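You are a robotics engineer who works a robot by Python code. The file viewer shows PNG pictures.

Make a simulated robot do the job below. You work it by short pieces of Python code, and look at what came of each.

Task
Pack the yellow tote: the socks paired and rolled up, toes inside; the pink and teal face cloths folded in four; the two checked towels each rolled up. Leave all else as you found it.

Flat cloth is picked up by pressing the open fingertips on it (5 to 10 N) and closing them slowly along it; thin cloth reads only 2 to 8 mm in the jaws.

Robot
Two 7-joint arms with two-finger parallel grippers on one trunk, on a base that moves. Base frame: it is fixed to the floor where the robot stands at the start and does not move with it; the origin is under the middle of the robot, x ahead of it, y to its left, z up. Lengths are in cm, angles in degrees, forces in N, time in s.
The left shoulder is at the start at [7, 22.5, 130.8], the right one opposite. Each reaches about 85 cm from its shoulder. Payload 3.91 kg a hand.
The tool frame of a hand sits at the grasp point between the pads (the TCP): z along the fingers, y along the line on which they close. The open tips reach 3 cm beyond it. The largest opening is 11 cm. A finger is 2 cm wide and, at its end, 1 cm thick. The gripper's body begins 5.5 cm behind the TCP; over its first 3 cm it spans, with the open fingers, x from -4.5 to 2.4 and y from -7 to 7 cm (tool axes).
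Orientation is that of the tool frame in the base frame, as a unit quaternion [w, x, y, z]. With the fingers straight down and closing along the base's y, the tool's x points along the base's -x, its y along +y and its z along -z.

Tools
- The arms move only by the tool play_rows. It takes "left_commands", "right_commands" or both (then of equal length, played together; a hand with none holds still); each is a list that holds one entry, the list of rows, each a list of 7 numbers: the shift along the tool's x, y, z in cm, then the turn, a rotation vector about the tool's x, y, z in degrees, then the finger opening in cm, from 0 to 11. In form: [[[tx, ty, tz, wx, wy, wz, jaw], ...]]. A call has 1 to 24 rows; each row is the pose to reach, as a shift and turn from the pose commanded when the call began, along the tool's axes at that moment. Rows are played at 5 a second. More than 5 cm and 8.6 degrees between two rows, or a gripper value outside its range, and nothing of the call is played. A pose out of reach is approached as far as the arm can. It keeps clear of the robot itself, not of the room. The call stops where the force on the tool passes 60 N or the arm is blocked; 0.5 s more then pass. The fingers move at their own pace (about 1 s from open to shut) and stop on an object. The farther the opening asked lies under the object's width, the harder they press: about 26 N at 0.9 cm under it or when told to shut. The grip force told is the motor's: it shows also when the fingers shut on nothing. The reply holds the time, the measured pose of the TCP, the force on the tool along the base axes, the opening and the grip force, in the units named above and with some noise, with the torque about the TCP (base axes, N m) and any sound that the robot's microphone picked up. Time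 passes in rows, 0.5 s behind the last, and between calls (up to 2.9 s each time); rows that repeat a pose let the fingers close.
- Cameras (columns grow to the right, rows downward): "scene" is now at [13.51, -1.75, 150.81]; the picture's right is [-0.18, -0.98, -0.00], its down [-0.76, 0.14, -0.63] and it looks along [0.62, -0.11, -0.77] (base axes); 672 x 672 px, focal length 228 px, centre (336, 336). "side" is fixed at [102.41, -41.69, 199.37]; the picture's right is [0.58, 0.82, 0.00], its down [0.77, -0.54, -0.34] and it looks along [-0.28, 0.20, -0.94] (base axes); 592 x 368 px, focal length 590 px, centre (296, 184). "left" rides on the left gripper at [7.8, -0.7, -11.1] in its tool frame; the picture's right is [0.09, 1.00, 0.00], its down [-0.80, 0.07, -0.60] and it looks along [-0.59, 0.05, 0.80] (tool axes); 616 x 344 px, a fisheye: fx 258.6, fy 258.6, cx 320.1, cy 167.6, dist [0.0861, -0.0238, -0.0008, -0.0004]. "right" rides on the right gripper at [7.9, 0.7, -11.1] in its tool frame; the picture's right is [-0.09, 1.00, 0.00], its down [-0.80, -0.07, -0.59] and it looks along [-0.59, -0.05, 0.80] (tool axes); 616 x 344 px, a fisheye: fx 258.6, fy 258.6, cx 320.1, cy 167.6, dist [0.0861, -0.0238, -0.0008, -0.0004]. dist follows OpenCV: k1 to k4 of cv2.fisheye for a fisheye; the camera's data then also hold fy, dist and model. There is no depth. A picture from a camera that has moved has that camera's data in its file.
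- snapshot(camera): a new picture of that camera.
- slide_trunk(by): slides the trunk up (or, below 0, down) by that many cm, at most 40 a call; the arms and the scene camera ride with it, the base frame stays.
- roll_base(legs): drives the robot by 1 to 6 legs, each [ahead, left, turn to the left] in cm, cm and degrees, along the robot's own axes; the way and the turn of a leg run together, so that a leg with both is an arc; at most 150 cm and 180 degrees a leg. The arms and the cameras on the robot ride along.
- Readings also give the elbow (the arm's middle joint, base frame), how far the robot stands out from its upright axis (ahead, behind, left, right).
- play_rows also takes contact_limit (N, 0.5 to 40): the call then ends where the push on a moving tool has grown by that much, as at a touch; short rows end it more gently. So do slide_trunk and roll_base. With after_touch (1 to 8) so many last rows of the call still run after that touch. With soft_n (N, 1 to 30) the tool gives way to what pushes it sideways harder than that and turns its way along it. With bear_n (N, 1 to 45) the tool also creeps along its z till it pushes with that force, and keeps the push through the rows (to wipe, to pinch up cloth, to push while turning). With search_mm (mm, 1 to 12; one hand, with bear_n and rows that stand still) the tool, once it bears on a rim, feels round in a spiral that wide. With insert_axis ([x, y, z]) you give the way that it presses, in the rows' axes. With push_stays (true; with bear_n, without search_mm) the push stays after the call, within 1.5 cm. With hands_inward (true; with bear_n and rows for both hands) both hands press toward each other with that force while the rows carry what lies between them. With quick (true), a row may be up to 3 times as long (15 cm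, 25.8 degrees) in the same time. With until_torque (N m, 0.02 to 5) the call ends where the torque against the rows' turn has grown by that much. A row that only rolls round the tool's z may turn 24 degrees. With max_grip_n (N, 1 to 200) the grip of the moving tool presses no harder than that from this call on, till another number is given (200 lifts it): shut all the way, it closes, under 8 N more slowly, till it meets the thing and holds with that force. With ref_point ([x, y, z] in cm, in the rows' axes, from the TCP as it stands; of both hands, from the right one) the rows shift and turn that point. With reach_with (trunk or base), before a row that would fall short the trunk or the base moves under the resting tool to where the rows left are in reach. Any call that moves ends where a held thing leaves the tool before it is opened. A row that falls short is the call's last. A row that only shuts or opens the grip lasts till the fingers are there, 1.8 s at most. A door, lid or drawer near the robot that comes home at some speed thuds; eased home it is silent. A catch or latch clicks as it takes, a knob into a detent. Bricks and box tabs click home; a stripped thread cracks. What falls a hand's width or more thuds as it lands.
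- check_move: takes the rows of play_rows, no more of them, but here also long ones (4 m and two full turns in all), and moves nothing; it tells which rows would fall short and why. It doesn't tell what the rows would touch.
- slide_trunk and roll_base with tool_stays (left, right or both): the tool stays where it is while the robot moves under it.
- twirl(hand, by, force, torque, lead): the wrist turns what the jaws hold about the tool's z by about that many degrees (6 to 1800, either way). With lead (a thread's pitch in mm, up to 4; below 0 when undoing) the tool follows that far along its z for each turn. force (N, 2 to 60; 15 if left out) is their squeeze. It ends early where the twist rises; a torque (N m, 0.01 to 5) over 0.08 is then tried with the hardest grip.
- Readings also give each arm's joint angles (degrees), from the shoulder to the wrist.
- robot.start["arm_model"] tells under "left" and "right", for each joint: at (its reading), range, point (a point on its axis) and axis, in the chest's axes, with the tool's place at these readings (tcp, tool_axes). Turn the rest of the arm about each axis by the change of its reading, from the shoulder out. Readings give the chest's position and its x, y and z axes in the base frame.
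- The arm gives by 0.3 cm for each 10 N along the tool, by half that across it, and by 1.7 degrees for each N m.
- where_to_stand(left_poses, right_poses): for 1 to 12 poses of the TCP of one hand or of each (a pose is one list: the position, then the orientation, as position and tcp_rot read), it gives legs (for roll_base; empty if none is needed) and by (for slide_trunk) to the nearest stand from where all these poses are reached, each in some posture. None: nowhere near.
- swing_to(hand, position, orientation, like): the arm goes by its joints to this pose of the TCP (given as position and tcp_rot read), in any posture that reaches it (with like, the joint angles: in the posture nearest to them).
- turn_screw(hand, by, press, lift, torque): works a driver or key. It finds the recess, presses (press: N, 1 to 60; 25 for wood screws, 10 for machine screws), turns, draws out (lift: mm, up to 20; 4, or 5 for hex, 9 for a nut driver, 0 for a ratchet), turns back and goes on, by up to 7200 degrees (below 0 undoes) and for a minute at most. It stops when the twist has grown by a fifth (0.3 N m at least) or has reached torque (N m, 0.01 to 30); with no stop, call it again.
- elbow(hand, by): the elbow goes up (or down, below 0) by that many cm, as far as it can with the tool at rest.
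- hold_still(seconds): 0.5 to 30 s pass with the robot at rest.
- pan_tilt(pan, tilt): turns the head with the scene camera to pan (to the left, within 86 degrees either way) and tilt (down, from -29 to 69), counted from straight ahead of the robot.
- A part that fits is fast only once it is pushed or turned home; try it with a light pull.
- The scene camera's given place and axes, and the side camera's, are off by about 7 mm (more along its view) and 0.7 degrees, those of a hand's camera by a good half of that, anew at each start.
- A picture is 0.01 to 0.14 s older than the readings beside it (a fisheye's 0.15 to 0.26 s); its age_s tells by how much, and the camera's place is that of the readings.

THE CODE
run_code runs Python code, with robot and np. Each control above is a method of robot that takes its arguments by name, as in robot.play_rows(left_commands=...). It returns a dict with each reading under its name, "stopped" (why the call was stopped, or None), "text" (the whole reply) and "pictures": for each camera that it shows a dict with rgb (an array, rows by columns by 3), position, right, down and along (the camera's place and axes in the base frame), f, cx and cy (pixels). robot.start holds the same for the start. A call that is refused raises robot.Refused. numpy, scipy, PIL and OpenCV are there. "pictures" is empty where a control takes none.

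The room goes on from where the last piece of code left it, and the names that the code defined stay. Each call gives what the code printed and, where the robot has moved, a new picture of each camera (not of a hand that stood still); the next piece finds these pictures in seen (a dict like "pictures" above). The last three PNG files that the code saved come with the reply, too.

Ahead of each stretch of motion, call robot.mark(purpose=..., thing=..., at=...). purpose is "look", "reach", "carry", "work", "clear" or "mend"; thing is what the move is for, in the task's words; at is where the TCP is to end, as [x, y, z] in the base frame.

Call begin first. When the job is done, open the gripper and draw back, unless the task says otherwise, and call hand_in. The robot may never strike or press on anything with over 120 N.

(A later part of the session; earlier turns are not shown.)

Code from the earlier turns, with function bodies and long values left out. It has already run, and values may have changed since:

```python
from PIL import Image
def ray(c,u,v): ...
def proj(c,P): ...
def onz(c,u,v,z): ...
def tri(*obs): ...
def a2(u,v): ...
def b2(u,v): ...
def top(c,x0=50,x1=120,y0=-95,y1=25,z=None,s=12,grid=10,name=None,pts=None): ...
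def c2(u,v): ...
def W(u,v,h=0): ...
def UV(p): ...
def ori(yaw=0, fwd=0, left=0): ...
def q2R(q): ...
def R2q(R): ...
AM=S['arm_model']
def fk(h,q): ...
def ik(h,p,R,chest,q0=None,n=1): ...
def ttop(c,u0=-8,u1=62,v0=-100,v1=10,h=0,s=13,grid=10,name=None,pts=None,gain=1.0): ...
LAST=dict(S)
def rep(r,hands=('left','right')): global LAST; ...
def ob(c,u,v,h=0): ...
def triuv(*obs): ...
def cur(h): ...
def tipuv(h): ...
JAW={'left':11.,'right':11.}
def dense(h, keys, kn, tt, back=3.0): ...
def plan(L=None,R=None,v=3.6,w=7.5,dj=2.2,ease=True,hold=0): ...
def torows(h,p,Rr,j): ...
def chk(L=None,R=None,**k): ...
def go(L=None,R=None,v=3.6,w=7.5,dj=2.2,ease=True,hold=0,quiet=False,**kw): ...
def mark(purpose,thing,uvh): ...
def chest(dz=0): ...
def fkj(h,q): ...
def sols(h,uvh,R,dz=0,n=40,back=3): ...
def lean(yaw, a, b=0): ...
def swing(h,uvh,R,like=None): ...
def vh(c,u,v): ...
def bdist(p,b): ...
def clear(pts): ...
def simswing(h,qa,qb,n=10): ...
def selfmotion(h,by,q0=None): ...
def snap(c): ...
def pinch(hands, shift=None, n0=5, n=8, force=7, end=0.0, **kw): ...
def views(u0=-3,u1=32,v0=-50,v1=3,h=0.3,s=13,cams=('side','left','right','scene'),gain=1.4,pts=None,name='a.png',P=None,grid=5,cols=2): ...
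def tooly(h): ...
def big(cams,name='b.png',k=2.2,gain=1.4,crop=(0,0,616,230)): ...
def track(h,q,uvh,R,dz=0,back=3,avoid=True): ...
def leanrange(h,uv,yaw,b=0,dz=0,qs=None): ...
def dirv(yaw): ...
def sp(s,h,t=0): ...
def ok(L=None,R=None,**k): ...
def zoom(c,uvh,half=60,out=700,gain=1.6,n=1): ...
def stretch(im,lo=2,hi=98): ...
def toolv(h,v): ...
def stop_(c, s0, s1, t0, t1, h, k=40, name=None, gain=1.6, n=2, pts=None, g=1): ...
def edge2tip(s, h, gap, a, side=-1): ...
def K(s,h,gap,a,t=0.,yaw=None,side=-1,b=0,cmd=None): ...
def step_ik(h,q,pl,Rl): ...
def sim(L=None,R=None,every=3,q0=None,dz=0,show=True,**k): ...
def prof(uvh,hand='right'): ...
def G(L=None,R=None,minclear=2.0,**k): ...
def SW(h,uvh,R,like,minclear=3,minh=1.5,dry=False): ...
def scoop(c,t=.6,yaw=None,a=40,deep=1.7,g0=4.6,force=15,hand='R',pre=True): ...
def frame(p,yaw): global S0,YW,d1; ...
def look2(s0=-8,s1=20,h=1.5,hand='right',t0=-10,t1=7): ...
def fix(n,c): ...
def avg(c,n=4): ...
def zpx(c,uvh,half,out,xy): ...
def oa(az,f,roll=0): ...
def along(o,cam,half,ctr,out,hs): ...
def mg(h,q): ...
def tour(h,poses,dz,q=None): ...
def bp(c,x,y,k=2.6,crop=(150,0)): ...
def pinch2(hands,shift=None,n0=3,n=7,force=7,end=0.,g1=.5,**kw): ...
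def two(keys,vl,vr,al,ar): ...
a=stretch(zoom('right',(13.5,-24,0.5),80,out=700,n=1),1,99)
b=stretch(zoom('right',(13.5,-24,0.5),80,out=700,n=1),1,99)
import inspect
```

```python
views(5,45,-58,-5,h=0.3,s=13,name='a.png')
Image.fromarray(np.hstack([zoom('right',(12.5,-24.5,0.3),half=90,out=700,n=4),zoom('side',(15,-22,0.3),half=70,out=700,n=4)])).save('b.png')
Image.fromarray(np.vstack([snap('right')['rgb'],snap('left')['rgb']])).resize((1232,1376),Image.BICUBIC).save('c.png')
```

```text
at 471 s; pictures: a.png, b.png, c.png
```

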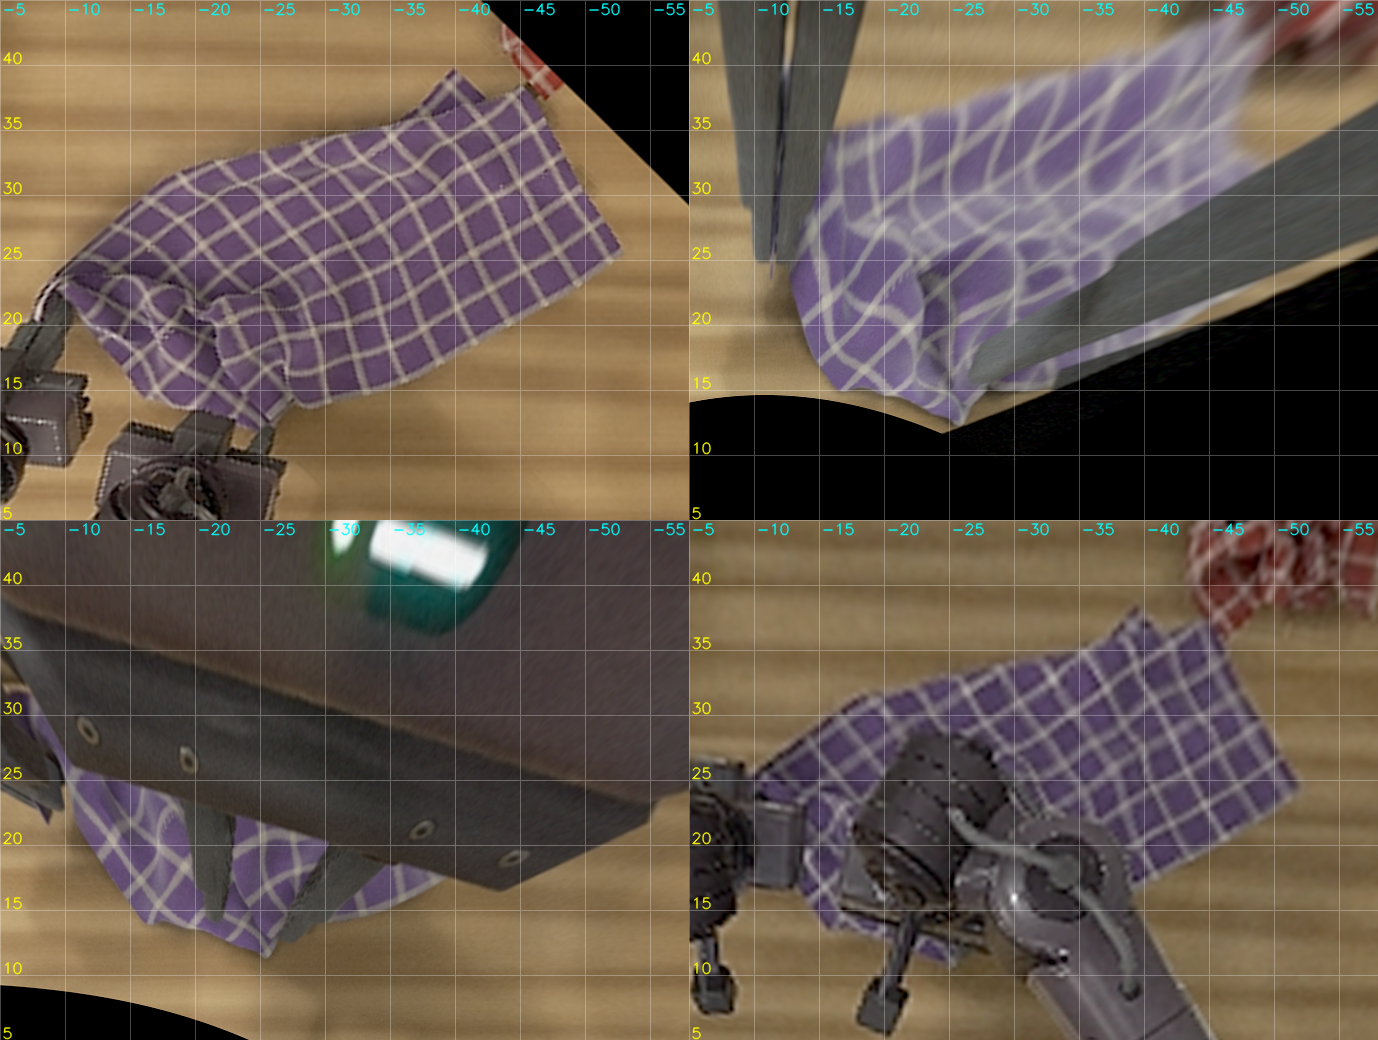

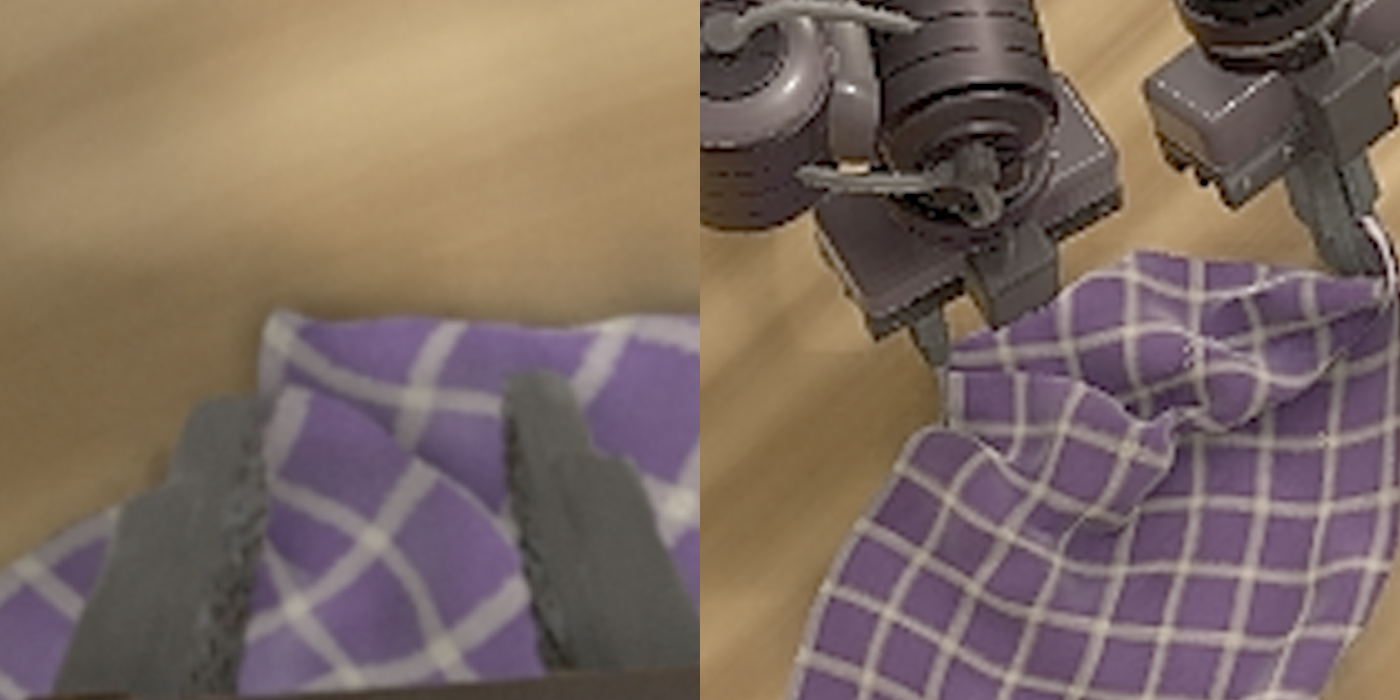

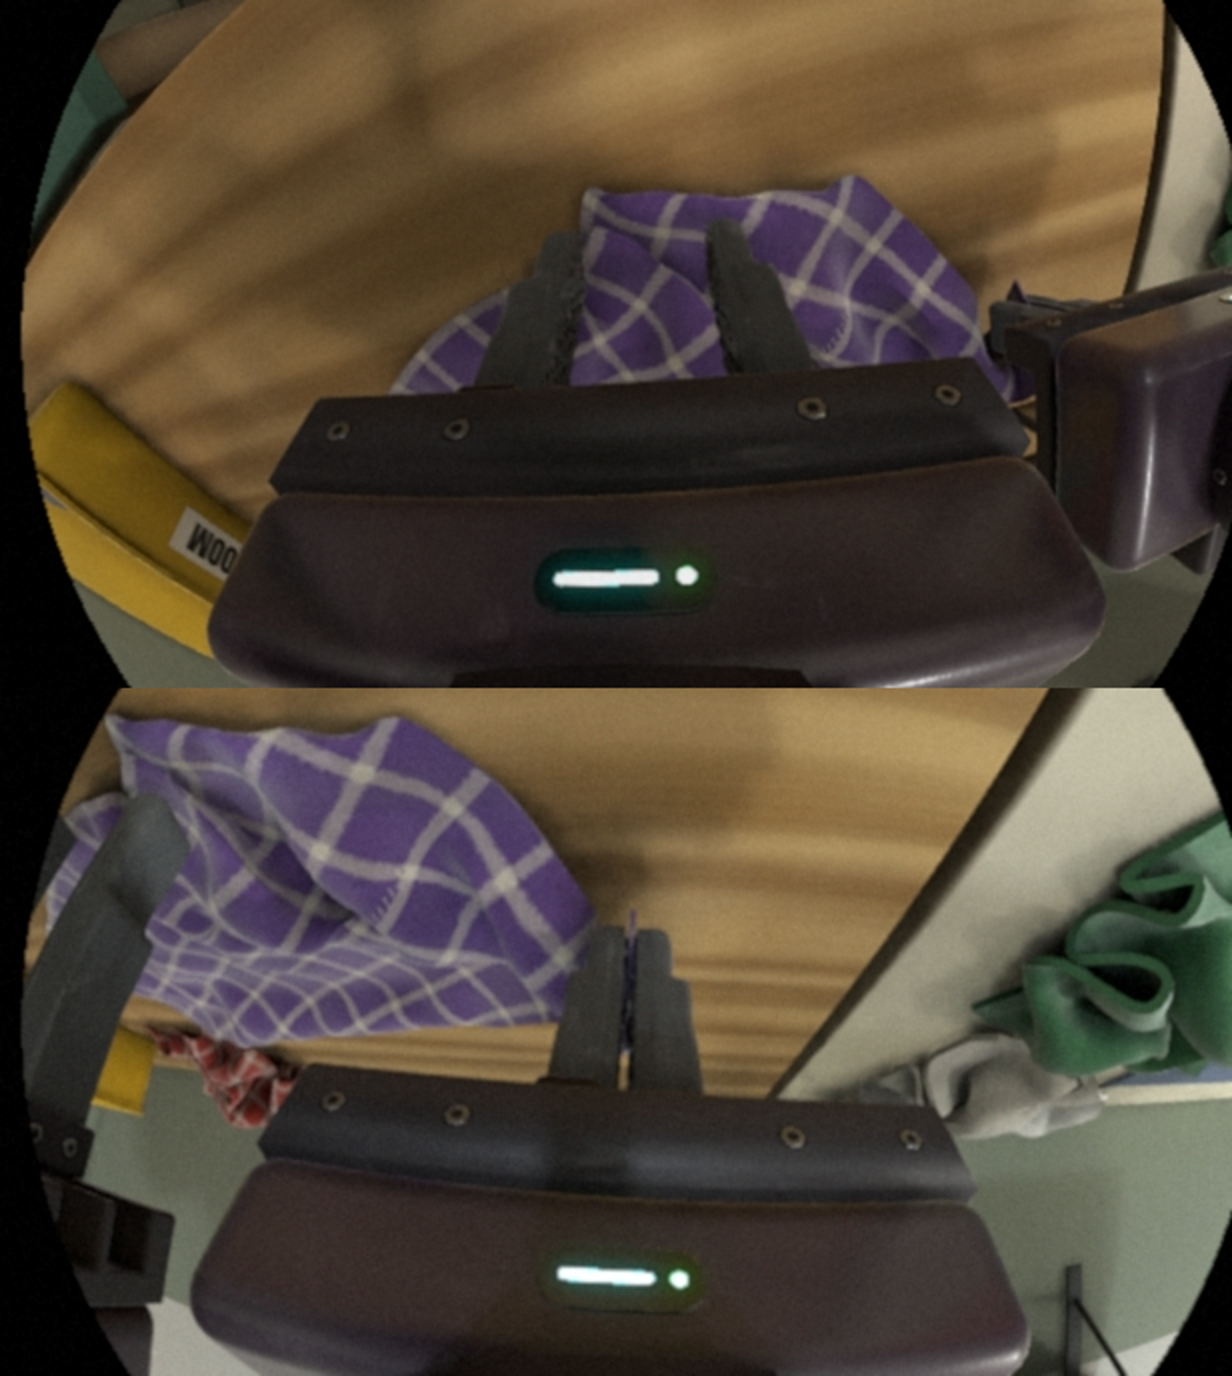

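```python
S=avg('side',12)
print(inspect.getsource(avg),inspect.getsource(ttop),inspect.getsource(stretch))
im=ttop(S,8,36,-42,-6,0.8,38,50,gain=1.3)
Image.fromarray(stretch(im)).save('a.png')
Lc=avg('left',10);Rc=avg('right',10)
Image.fromarray(stretch(np.array(Image.fromarray(Lc['rgb'][0:190,20:330].astype(np.uint8)).resize((1395,855),Image.BICUBIC)))).save('b.png')
Image.fromarray(stretch(np.array(Image.fromarray(Rc['rgb'][70:210,230:530].astype(np.uint8)).resize((1380,644),Image.BICUBIC)))).save('c.png')
```

```text
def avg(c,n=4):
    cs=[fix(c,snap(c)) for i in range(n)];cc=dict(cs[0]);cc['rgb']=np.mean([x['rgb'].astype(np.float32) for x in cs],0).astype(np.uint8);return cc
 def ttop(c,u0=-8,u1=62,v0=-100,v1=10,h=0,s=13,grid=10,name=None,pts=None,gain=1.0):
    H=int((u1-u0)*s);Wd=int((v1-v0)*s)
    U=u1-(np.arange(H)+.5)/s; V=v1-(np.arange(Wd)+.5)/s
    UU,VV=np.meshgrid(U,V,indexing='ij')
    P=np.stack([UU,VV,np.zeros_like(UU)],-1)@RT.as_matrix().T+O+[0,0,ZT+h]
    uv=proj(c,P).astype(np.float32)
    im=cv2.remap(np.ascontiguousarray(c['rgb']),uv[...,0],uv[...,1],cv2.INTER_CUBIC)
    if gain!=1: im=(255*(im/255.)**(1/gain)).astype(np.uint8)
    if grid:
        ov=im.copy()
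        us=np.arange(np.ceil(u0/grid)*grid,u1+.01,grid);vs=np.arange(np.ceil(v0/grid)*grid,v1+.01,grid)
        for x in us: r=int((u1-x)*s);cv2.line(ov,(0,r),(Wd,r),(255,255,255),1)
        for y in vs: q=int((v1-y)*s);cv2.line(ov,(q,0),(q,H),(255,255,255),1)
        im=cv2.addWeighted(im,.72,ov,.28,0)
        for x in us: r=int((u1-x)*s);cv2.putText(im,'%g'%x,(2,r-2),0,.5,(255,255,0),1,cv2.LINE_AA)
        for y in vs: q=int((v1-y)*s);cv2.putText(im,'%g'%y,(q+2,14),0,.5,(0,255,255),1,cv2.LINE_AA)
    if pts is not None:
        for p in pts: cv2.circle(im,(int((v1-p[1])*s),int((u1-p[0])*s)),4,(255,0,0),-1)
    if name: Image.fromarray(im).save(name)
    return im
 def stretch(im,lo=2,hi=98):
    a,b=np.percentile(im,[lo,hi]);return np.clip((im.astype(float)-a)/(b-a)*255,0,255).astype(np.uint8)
at 471 s; pictures: a.png, b.png, c.png
```

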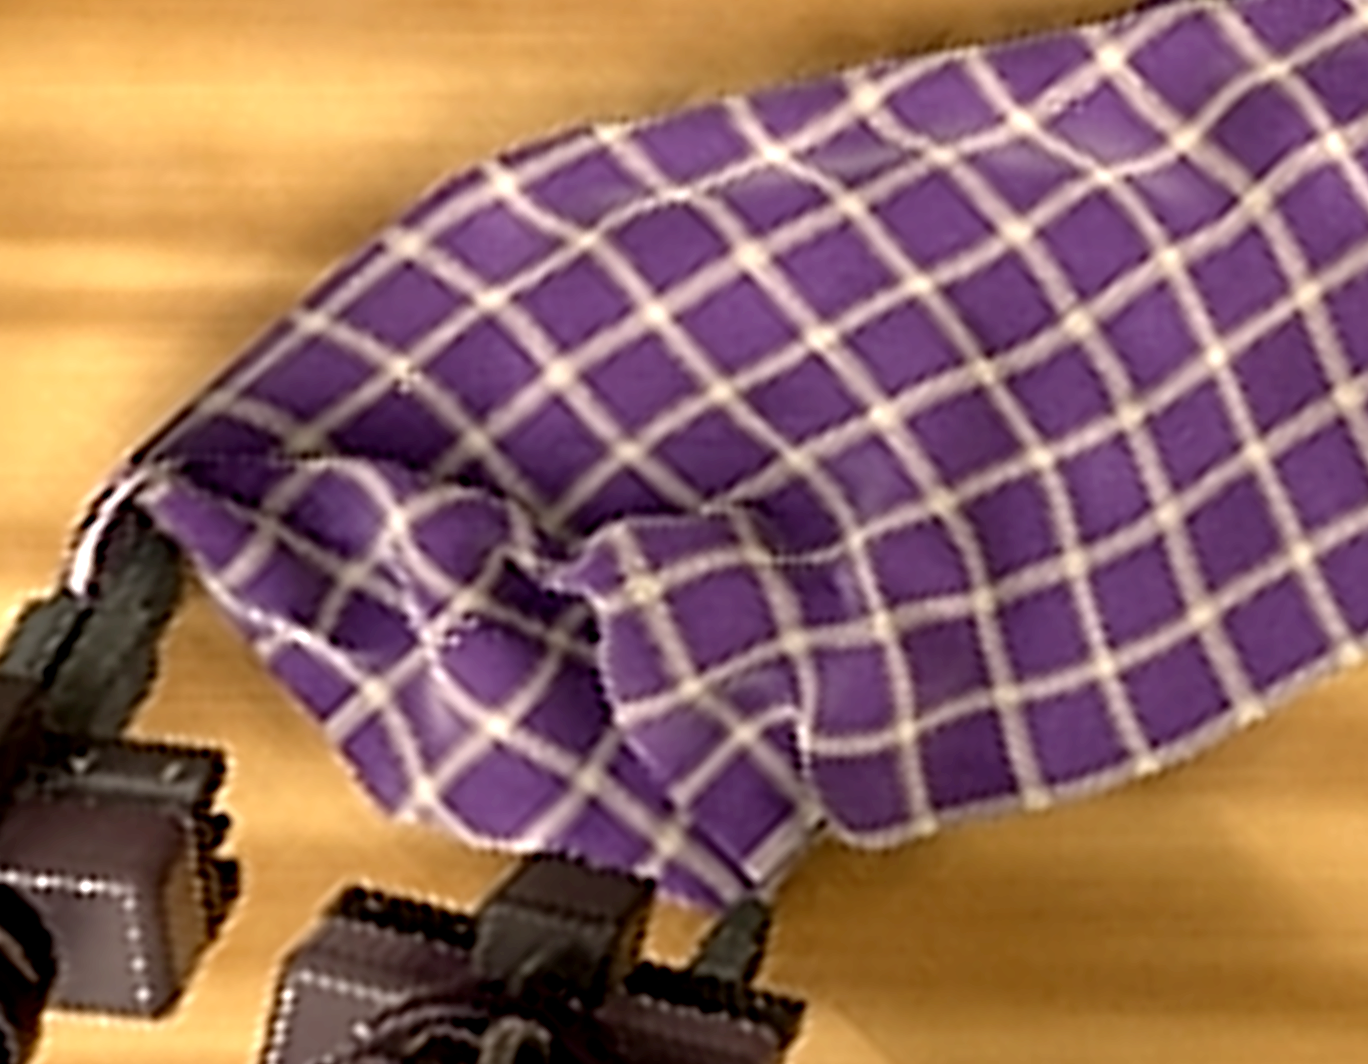

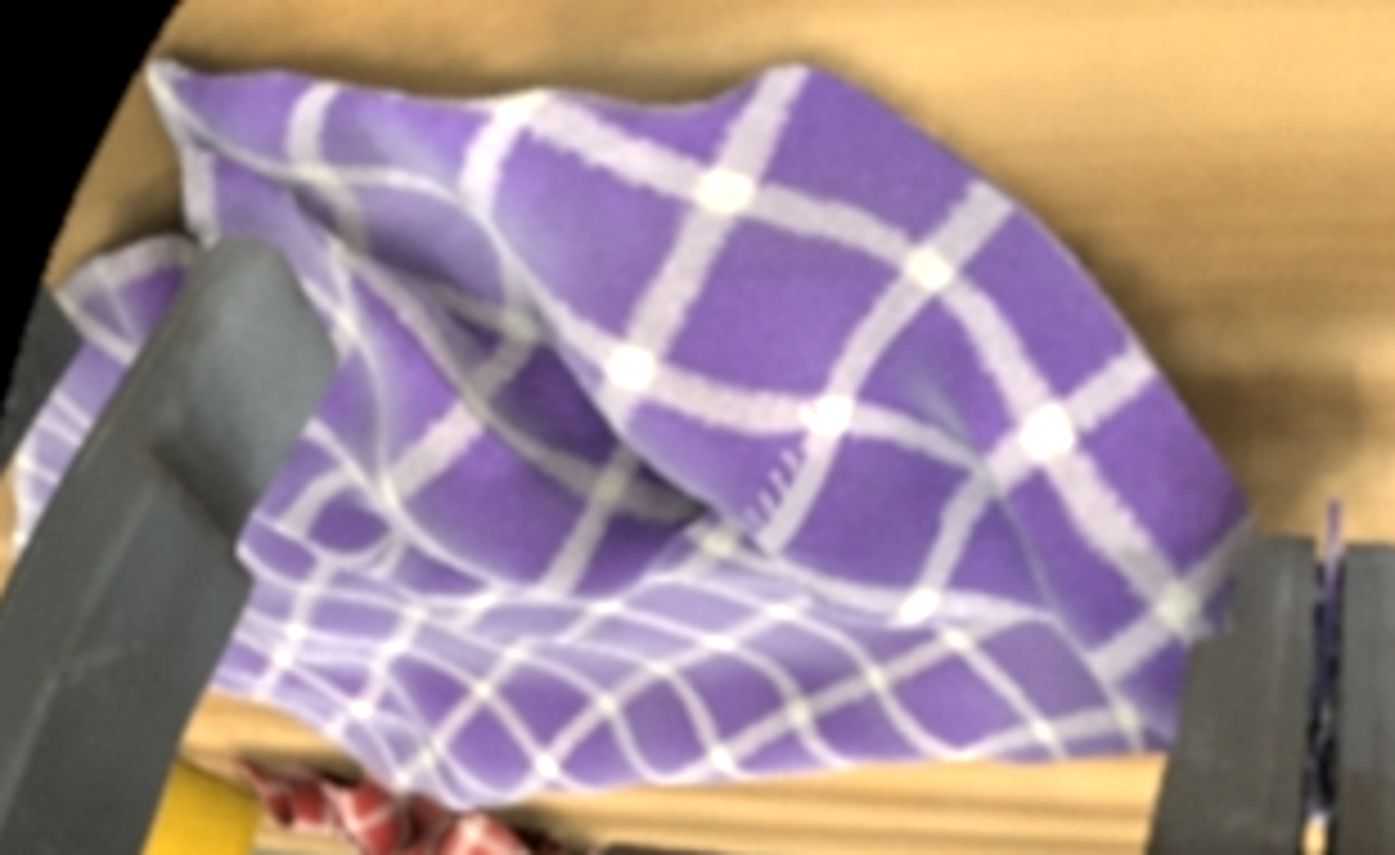

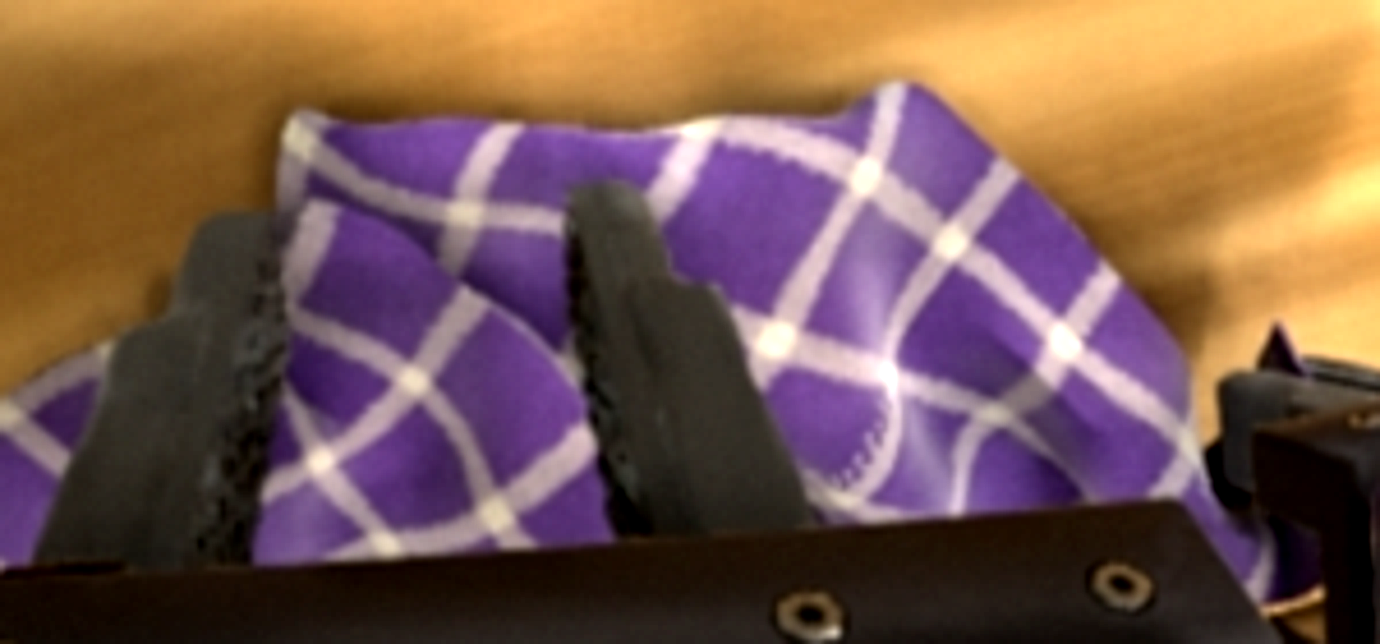

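```python
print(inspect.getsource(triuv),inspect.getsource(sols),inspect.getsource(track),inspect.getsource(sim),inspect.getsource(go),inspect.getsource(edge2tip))
Lp=lambda x,y:(20+(x+.5)/4.5-.5,(y+.5)/4.5-.5)
Rp=lambda x,y:(230+(x+.5)/4.6-.5,70+(y+.5)/4.6-.5)
Sp=lambda x,y:tuple(proj(S,W(36-(y+.5)/38,-6-(x+.5)/38,.8)))
def tri3(obs):
    A=np.zeros((3,3));b=np.zeros(3);rs=[]
    for c,p in obs:
        d=np.array(ray(c,*p));d/=np.linalg.norm(d);M=np.eye(3)-np.outer(d,d);A+=M;b+=M@np.array(c['position']);rs.append((M,np.array(c['position'])))
    X=np.linalg.solve(A,b);return np.round(UV(X),2),[round(float(np.linalg.norm(M@(X-o))),2) for M,o in rs]
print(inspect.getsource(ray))
```

```text
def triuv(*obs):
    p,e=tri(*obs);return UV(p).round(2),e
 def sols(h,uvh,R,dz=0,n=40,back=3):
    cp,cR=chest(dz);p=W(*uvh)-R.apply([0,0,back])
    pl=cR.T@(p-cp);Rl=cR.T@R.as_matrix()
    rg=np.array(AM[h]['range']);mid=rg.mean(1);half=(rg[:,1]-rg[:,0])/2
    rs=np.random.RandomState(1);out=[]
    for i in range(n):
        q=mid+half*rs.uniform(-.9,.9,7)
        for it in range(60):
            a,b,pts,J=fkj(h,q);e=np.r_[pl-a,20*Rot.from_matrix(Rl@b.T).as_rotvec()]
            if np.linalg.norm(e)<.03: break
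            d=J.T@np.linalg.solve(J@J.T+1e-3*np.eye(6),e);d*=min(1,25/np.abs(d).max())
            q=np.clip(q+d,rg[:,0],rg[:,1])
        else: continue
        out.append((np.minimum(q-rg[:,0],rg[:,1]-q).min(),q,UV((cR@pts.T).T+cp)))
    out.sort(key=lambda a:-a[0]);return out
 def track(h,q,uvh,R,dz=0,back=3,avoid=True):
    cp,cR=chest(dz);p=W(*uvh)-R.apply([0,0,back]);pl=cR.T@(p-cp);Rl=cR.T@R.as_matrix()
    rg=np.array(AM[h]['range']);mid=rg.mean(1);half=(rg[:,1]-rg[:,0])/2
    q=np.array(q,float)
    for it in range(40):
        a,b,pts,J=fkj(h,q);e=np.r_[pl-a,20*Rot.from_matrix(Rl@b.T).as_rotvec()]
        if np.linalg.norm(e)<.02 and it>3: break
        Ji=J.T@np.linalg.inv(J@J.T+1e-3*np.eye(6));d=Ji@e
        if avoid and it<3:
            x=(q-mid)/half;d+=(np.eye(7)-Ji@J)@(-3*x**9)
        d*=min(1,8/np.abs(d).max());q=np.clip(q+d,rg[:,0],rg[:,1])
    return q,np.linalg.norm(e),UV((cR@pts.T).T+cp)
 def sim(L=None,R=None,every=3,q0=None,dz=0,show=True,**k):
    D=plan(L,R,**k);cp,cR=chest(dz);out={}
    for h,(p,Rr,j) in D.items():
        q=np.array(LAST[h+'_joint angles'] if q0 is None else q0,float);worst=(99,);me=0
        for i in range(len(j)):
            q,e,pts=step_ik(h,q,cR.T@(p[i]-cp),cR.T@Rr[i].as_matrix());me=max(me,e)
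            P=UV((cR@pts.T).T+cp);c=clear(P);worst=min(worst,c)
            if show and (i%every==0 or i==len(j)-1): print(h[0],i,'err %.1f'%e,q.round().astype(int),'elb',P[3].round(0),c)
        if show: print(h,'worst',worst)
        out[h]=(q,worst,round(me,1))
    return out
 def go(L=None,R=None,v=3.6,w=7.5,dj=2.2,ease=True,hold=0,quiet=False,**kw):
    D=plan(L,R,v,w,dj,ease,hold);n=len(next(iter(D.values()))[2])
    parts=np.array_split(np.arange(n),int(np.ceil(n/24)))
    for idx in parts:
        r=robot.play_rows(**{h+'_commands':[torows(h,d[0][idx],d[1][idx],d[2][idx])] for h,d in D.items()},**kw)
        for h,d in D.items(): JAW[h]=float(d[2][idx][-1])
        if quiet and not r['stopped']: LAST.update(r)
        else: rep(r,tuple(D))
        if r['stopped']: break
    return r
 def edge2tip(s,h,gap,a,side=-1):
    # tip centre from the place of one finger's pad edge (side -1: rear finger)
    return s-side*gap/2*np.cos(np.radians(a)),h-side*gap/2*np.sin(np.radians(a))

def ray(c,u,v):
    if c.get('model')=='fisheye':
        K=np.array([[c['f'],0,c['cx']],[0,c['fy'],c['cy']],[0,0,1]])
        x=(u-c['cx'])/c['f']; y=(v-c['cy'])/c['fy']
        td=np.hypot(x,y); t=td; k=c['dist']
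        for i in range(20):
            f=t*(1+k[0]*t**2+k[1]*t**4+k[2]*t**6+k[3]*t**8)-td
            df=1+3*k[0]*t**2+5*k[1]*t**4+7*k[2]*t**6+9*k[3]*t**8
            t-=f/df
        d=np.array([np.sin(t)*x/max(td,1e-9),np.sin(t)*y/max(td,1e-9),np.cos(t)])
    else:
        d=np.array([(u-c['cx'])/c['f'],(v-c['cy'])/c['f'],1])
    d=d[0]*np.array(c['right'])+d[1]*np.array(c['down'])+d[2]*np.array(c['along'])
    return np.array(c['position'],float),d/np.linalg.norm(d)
at 471 s; pictures: none, as the robot has not moved
```

```python
def tri3(obs):
    A=np.zeros((3,3));b=np.zeros(3);rs=[]
    for c,p in obs:
        o,d=ray(c,*p);M=np.eye(3)-np.outer(d,d);A+=M;b+=M@o;rs.append((M,o))
    X=np.linalg.solve(A,b);return np.round(UV(X),2),[round(float(np.linalg.norm(M@(X-o))),2) for M,o in rs]
P={'A':((160,75),(300,135),None),'B1':((325,180),(462,215),(668,835)),'bd1':((320,88),(505,125),None),'A2':((525,105),(700,130),(520,850)),'A3':((725,190),(868,177),(425,795)),'B3':((630,368),(778,340),(497,725)),
 'pl0':((200,150),(318,205),(748,880)),'pl1':((345,250),(470,292),(680,800)),'Q':((800,66),(900,84),(400,822))}
for k,(l,r,s) in P.items():
    print(k,tri3([(Lc,Lp(*l)),(Rc,Rp(*r))]), tri3([(S,Sp(*s)),(Rc,Rp(*r))]) if s else '')
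print(LAST['right_joint angles'],LAST['left_joint angles'])
for az in (74,-106):
  for ln in (0,20):
    R_=ori(az,ln*.96,-ln*.28)
    o=sols('right',(13,-23,.5),R_)
    print(az,ln,[(round(a),q.round().astype(int).tolist()) for a,q,p in o[:3]])
print(AM['right']['range'])
```

```text
A (array([ 12.09, -25.62,   0.28]), [0.37, 0.37]) 
B1 (array([ 14.23, -23.66,   0.67]), [0.45, 0.45]) (array([ 13.89, -23.59,   0.46]), [0.11, 0.11])
bd1 (array([ 12.91, -22.55,   0.71]), [0.44, 0.44]) 
A2 (array([ 13.88, -19.72,   0.87]), [0.41, 0.41]) (array([ 13.57, -19.69,   0.63]), [0.05, 0.05])
A3 (array([ 15.11, -17.37,   1.49]), [0.36, 0.36]) (array([ 15.08, -17.26,   0.9 ]), [0.04, 0.04])
B3 (array([ 17.  , -19.38,   2.32]), [0.3, 0.3]) (array([ 17.09, -19.37,   1.75]), [0.01, 0.01])
pl0 (array([ 13.32, -25.8 ,   0.42]), [0.4, 0.4]) (array([ 12.77, -25.68,   0.64]), [0.04, 0.04])
pl1 (array([ 15.35, -23.96,   0.98]), [0.34, 0.34]) (array([ 14.96, -23.95,   0.96]), [0.01, 0.01])
Q (array([ 14.23, -16.41,   0.61]), [0.41, 0.41]) (array([ 14.16, -16.27,  -0.07]), [0.02, 0.02])
[1.0, 4.1, -32.6, 94.5, -23.8, -88.0, 71.7] [25.9, 40.3, -68.9, 97.9, -13.9, -53.7, 80.4]
74 0 [(22, [4, -1, -30, 84, -22, -87, -22]), (18, [60, 12, -101, 76, -66, -24, 78]), (14, [15, 2, -32, 74, -70, -80, 27])]
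74 20 [(38, [22, 18, -66, 89, -33, -77, 24]), (38, [21, 18, -66, 89, -32, -77, 23]), (37, [19, 18, -65, 90, -26, -78, 16])]
-106 0 [(21, [2, -2, -35, 85, 9, -87, 132]), (21, [2, -2, -35, 85, 11, -87, 130]), (20, [2, -3, -36, 84, 16, -87, 126])]
-106 20 [(27, [3, 4, -57, 86, 53, -72, 112]), (26, [2, 3, -57, 86, 54, -71, 110]), (24, [1, 1, -55, 85, 57, -69, 105])]
[[-66.0, 170.0], [-23.0, 147.0], [-147.0, 147.0], [2.0, 144.0], [-84.0, 84.0], [-115.0, 115.0], [-172.0, 172.0]]
at 471 s; pictures: none, as the robot has not moved
```

```python
mark('mend','purple checked towel: long edge, to draw out the tucked corner',(18,-34,.3))
G(R=[((16.5,-31,4),ori(6,2),4.4),((18,-34,2.2),ori(15,0),4.4),((18,-34,.75),ori(15,0),4.4)],v=2.6)
r=pinch2(['right'],n0=3,n=8,force=8)
Image.fromarray(np.hstack([zoom('right',(18,-34,0.3),half=90,out=700,n=2),zoom('side',(18,-30,0.3),half=70,out=700,n=2)])).save('b.png')
```

```text
t=472.5 stopped=None
 right tip [ 18.02 -34.08   0.68] gap 4.26 F [-0.2, -0.7, 0.0] q [  6   1 -10  82 -43 -87  38] elb [-15. -45.  26.]
 >> right joints allow a turn about the tool's z of: [220.0, -320.0] | stops so far: 2
t=481.8 stopped=None
 right tip [ 18.05 -34.08   0.14] gap 0.64 F [-2.0, 0.3, 8.2] q [  6   2 -11  81 -42 -86  38] elb [-15. -45.  26.]
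 >> right joints allow a turn about the tool's z of: [200.0, -320.0] | stops so far: 2
at 482 s; pictures: scene, right, side, b.png
```

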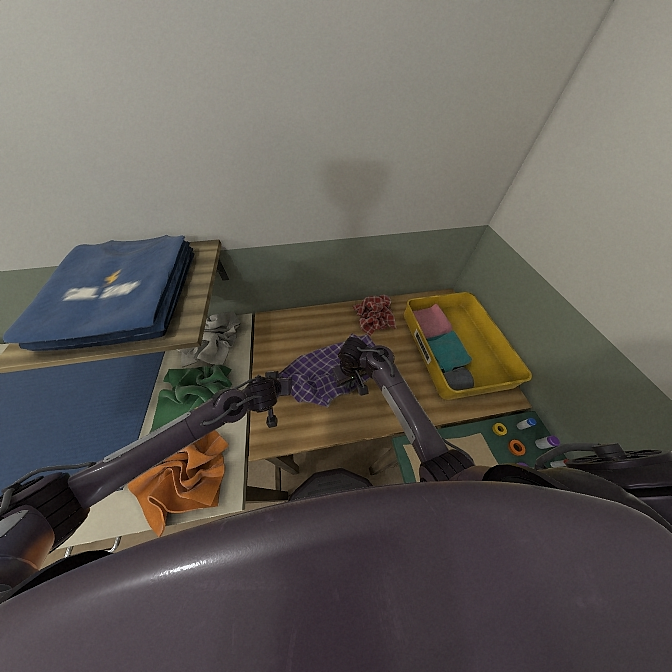

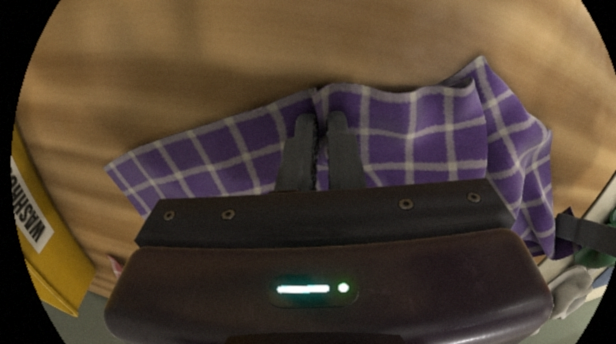

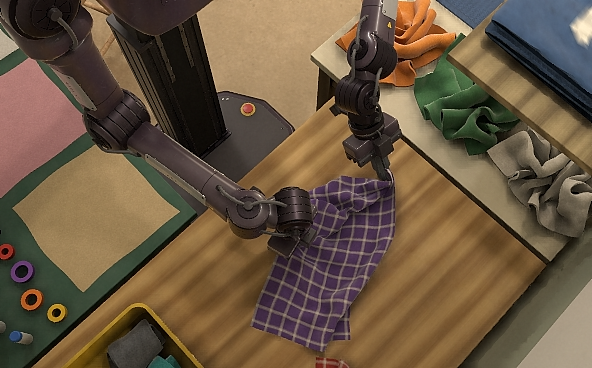

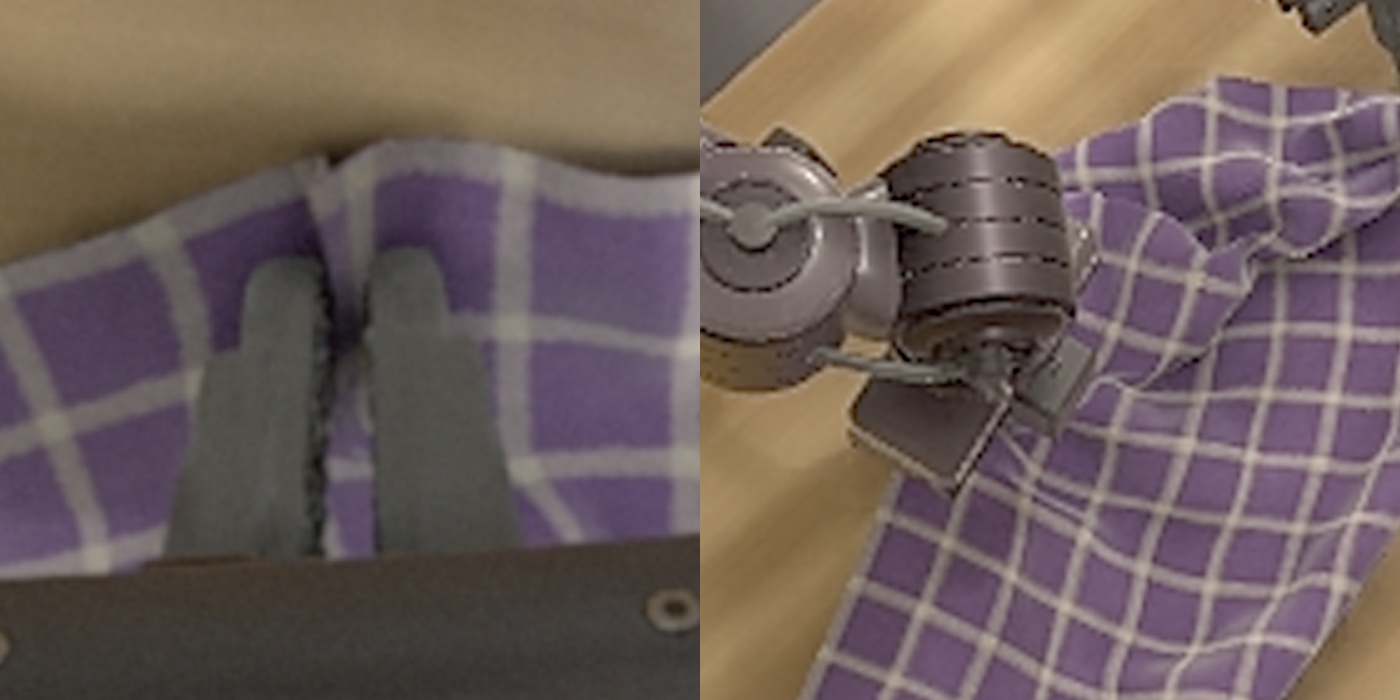

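```python
mark('mend','purple checked towel: draw out the tucked corner',(35,-39,7))
L=[((23,-11,3),oa(-6,32),0),((25.5,-11.3,4),oa(-6,32),0),((27.5,-11.5,5),oa(-6,32),0)]
R=[((22,-35.5,3.5),ori(12,6),0),((29,-37.5,5.5),ori(8,14),0),((35,-39,7),ori(5,20),0)]
sim(L,R,every=4,v=2.2)
G(L,R,v=2.2)
views(5,45,-58,-5,h=0.3,s=13,name='a.png')
```

```text
l 0 err 0.0 [ 26  39 -68  97 -15 -54  81] elb [-9. 18. 34.] (7.6, 'Lshelf', 3)
l 4 err 0.0 [ 28  37 -66  93 -19 -53  81] elb [-8. 17. 34.] (5.5, 'Lshelf', 3)
l 8 err 0.0 [ 30  34 -62  90 -24 -53  82] elb [-6. 16. 34.] (3.1, 'Lshelf', 3)
l 9 err 0.0 [ 30  34 -62  90 -25 -53  82] elb [-6. 16. 34.] (2.8, 'Lshelf', 3)
left worst (2.8, 'Lshelf', 3)
r 0 err 0.0 [  7   2 -10  82 -42 -86  38] elb [-14. -45.  26.] (12.5, 'table', 4)
r 4 err 0.0 [ 13   6 -11  81 -38 -80  40] elb [-11. -47.  27.] (16.0, 'table', 4)
r 8 err 0.0 [ 22   9 -15  72 -31 -70  39] elb [ -7. -49.  29.] (17.4, 'table', 4)
r 9 err 0.0 [ 23  10 -16  71 -30 -69  39] elb [ -6. -49.  30.] (17.5, 'table', 4)
right worst (12.5, 'table', 4)
t=484.4 stopped=None
 left tip [ 27.5  -11.52   4.96] gap 0.20 F [-0.2, -3.7, 0.4] q [ 30  35 -62  91 -25 -53  82] elb [-6. 16. 34.]
 right tip [ 34.99 -38.87   6.74] gap 0.23 F [-1.2, 1.3, -0.7] q [ 22  10 -16  73 -29 -69  39] elb [ -7. -49.  29.]
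 >> left joints allow a turn about the tool's z of: [330.0, -180.0] | right joints allow a turn about the tool's z of: [120.0, -320.0] | stops so far: 2
at 484 s; pictures: scene, right, left, side, a.png
```

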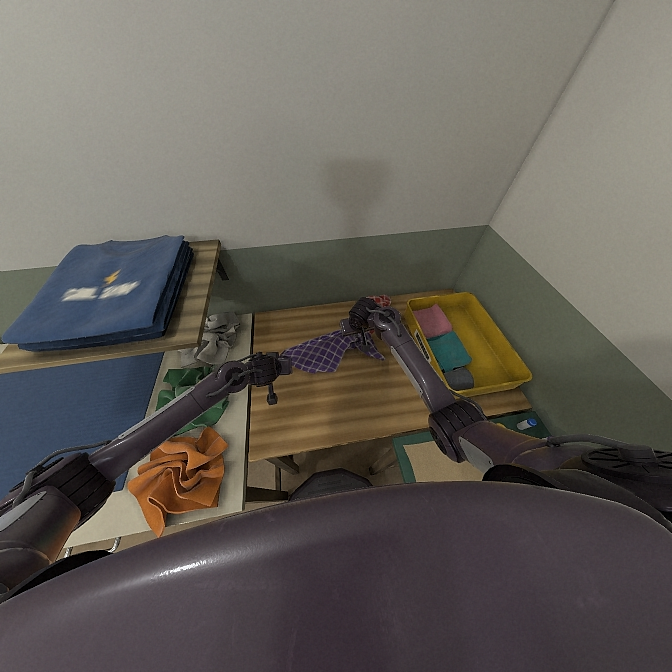

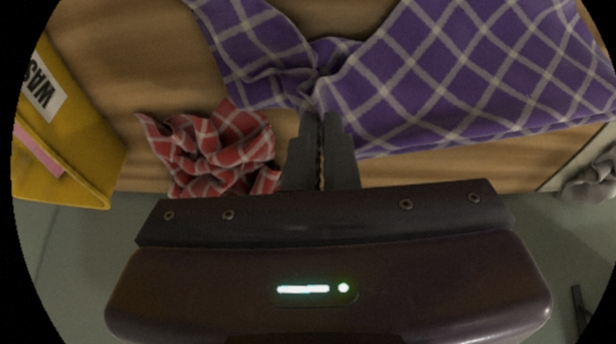

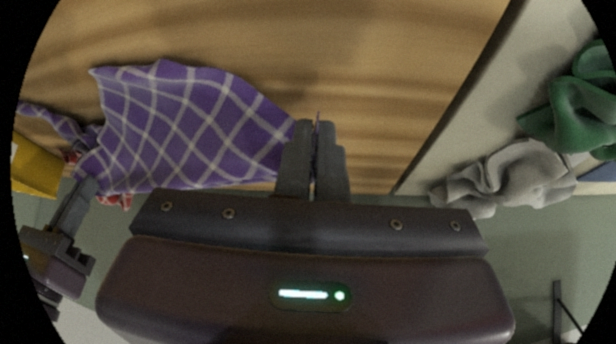

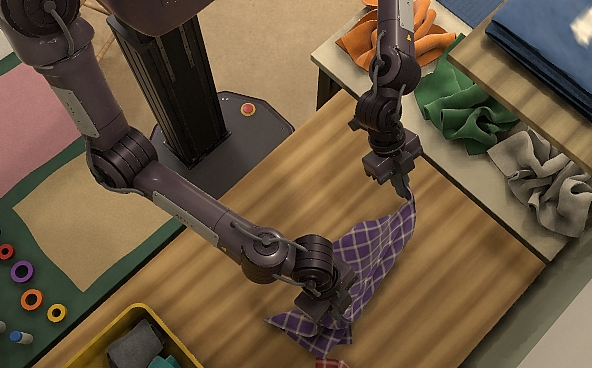

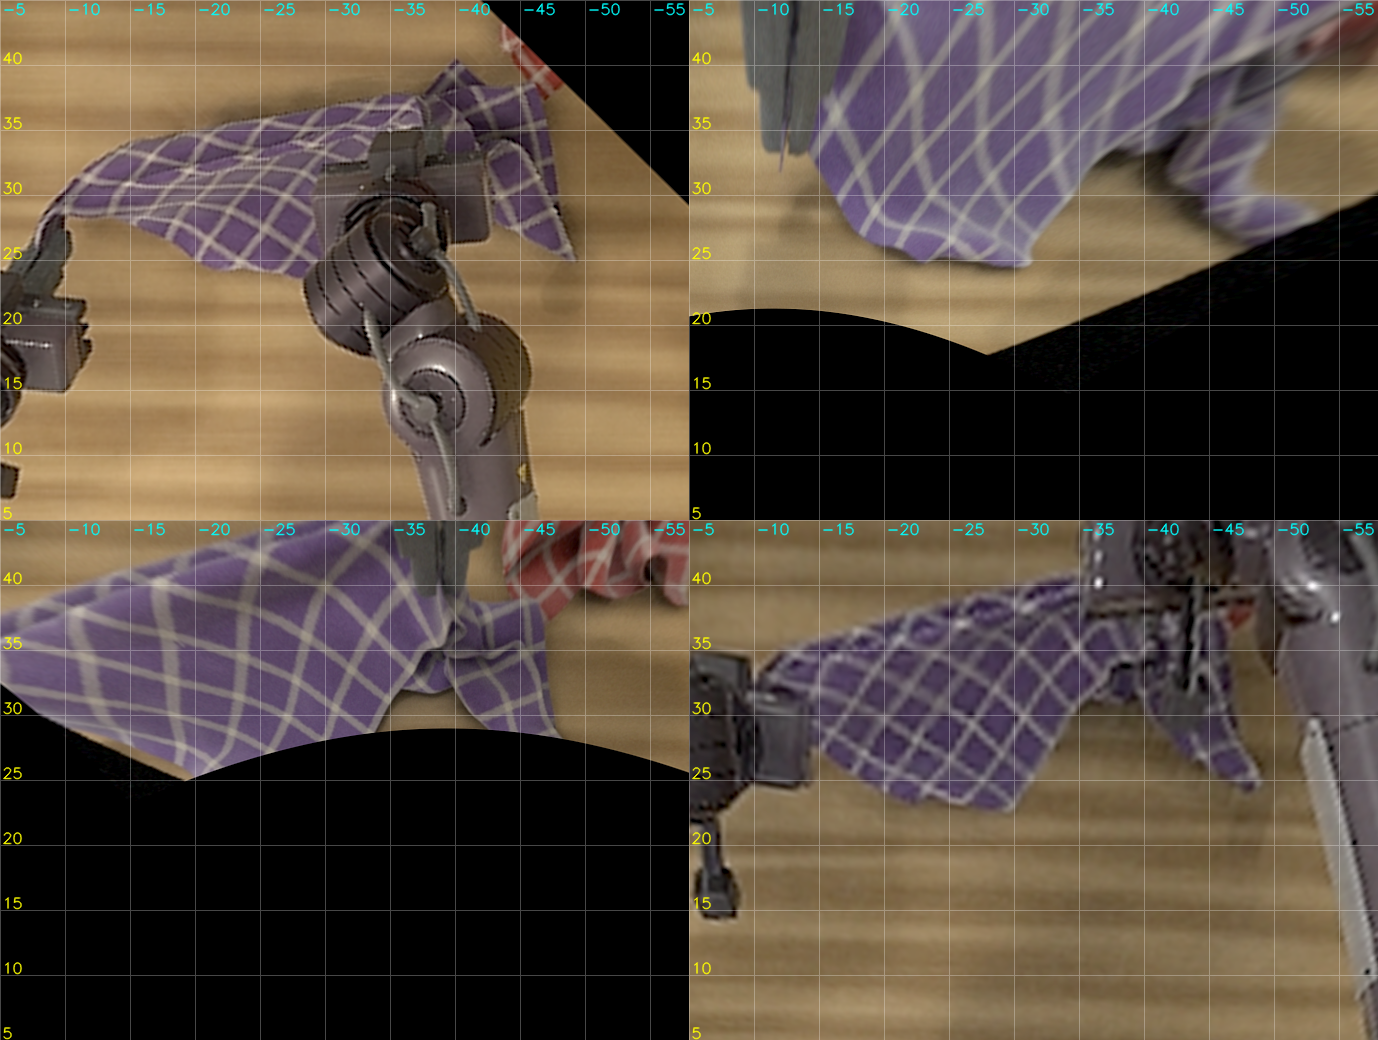

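```python
mark('reach','purple checked towel: second corner',(26,-27,3))
G(R=[((35,-39,4),ori(5,18),0),((35,-39,4),ori(5,18),3),((33.5,-38,8),ori(3,16),4.4),((27,-30,6),ori(-5,10),4.4)],v=2.6,dj=1.5)
views(17,42,-42,-7,h=0.3,s=19,name='a.png')
Image.fromarray(np.hstack([zoom('right',(25,-26,0.3),half=90,out=700,n=4),zoom('left',(25,-26,0.3),half=70,out=700,n=4)])).save('b.png')
```

```text
t=487.5 stopped=None
 right tip [ 27.07 -30.01   5.93] gap 4.44 F [0.1, -0.7, -0.6] q [ 16   0 -20  79 -24 -84  49] elb [ -9. -44.  28.]
 >> right joints allow a turn about the tool's z of: [140.0, -340.0] | stops so far: 2
at 487 s; pictures: scene, right, side, a.png, b.png
```

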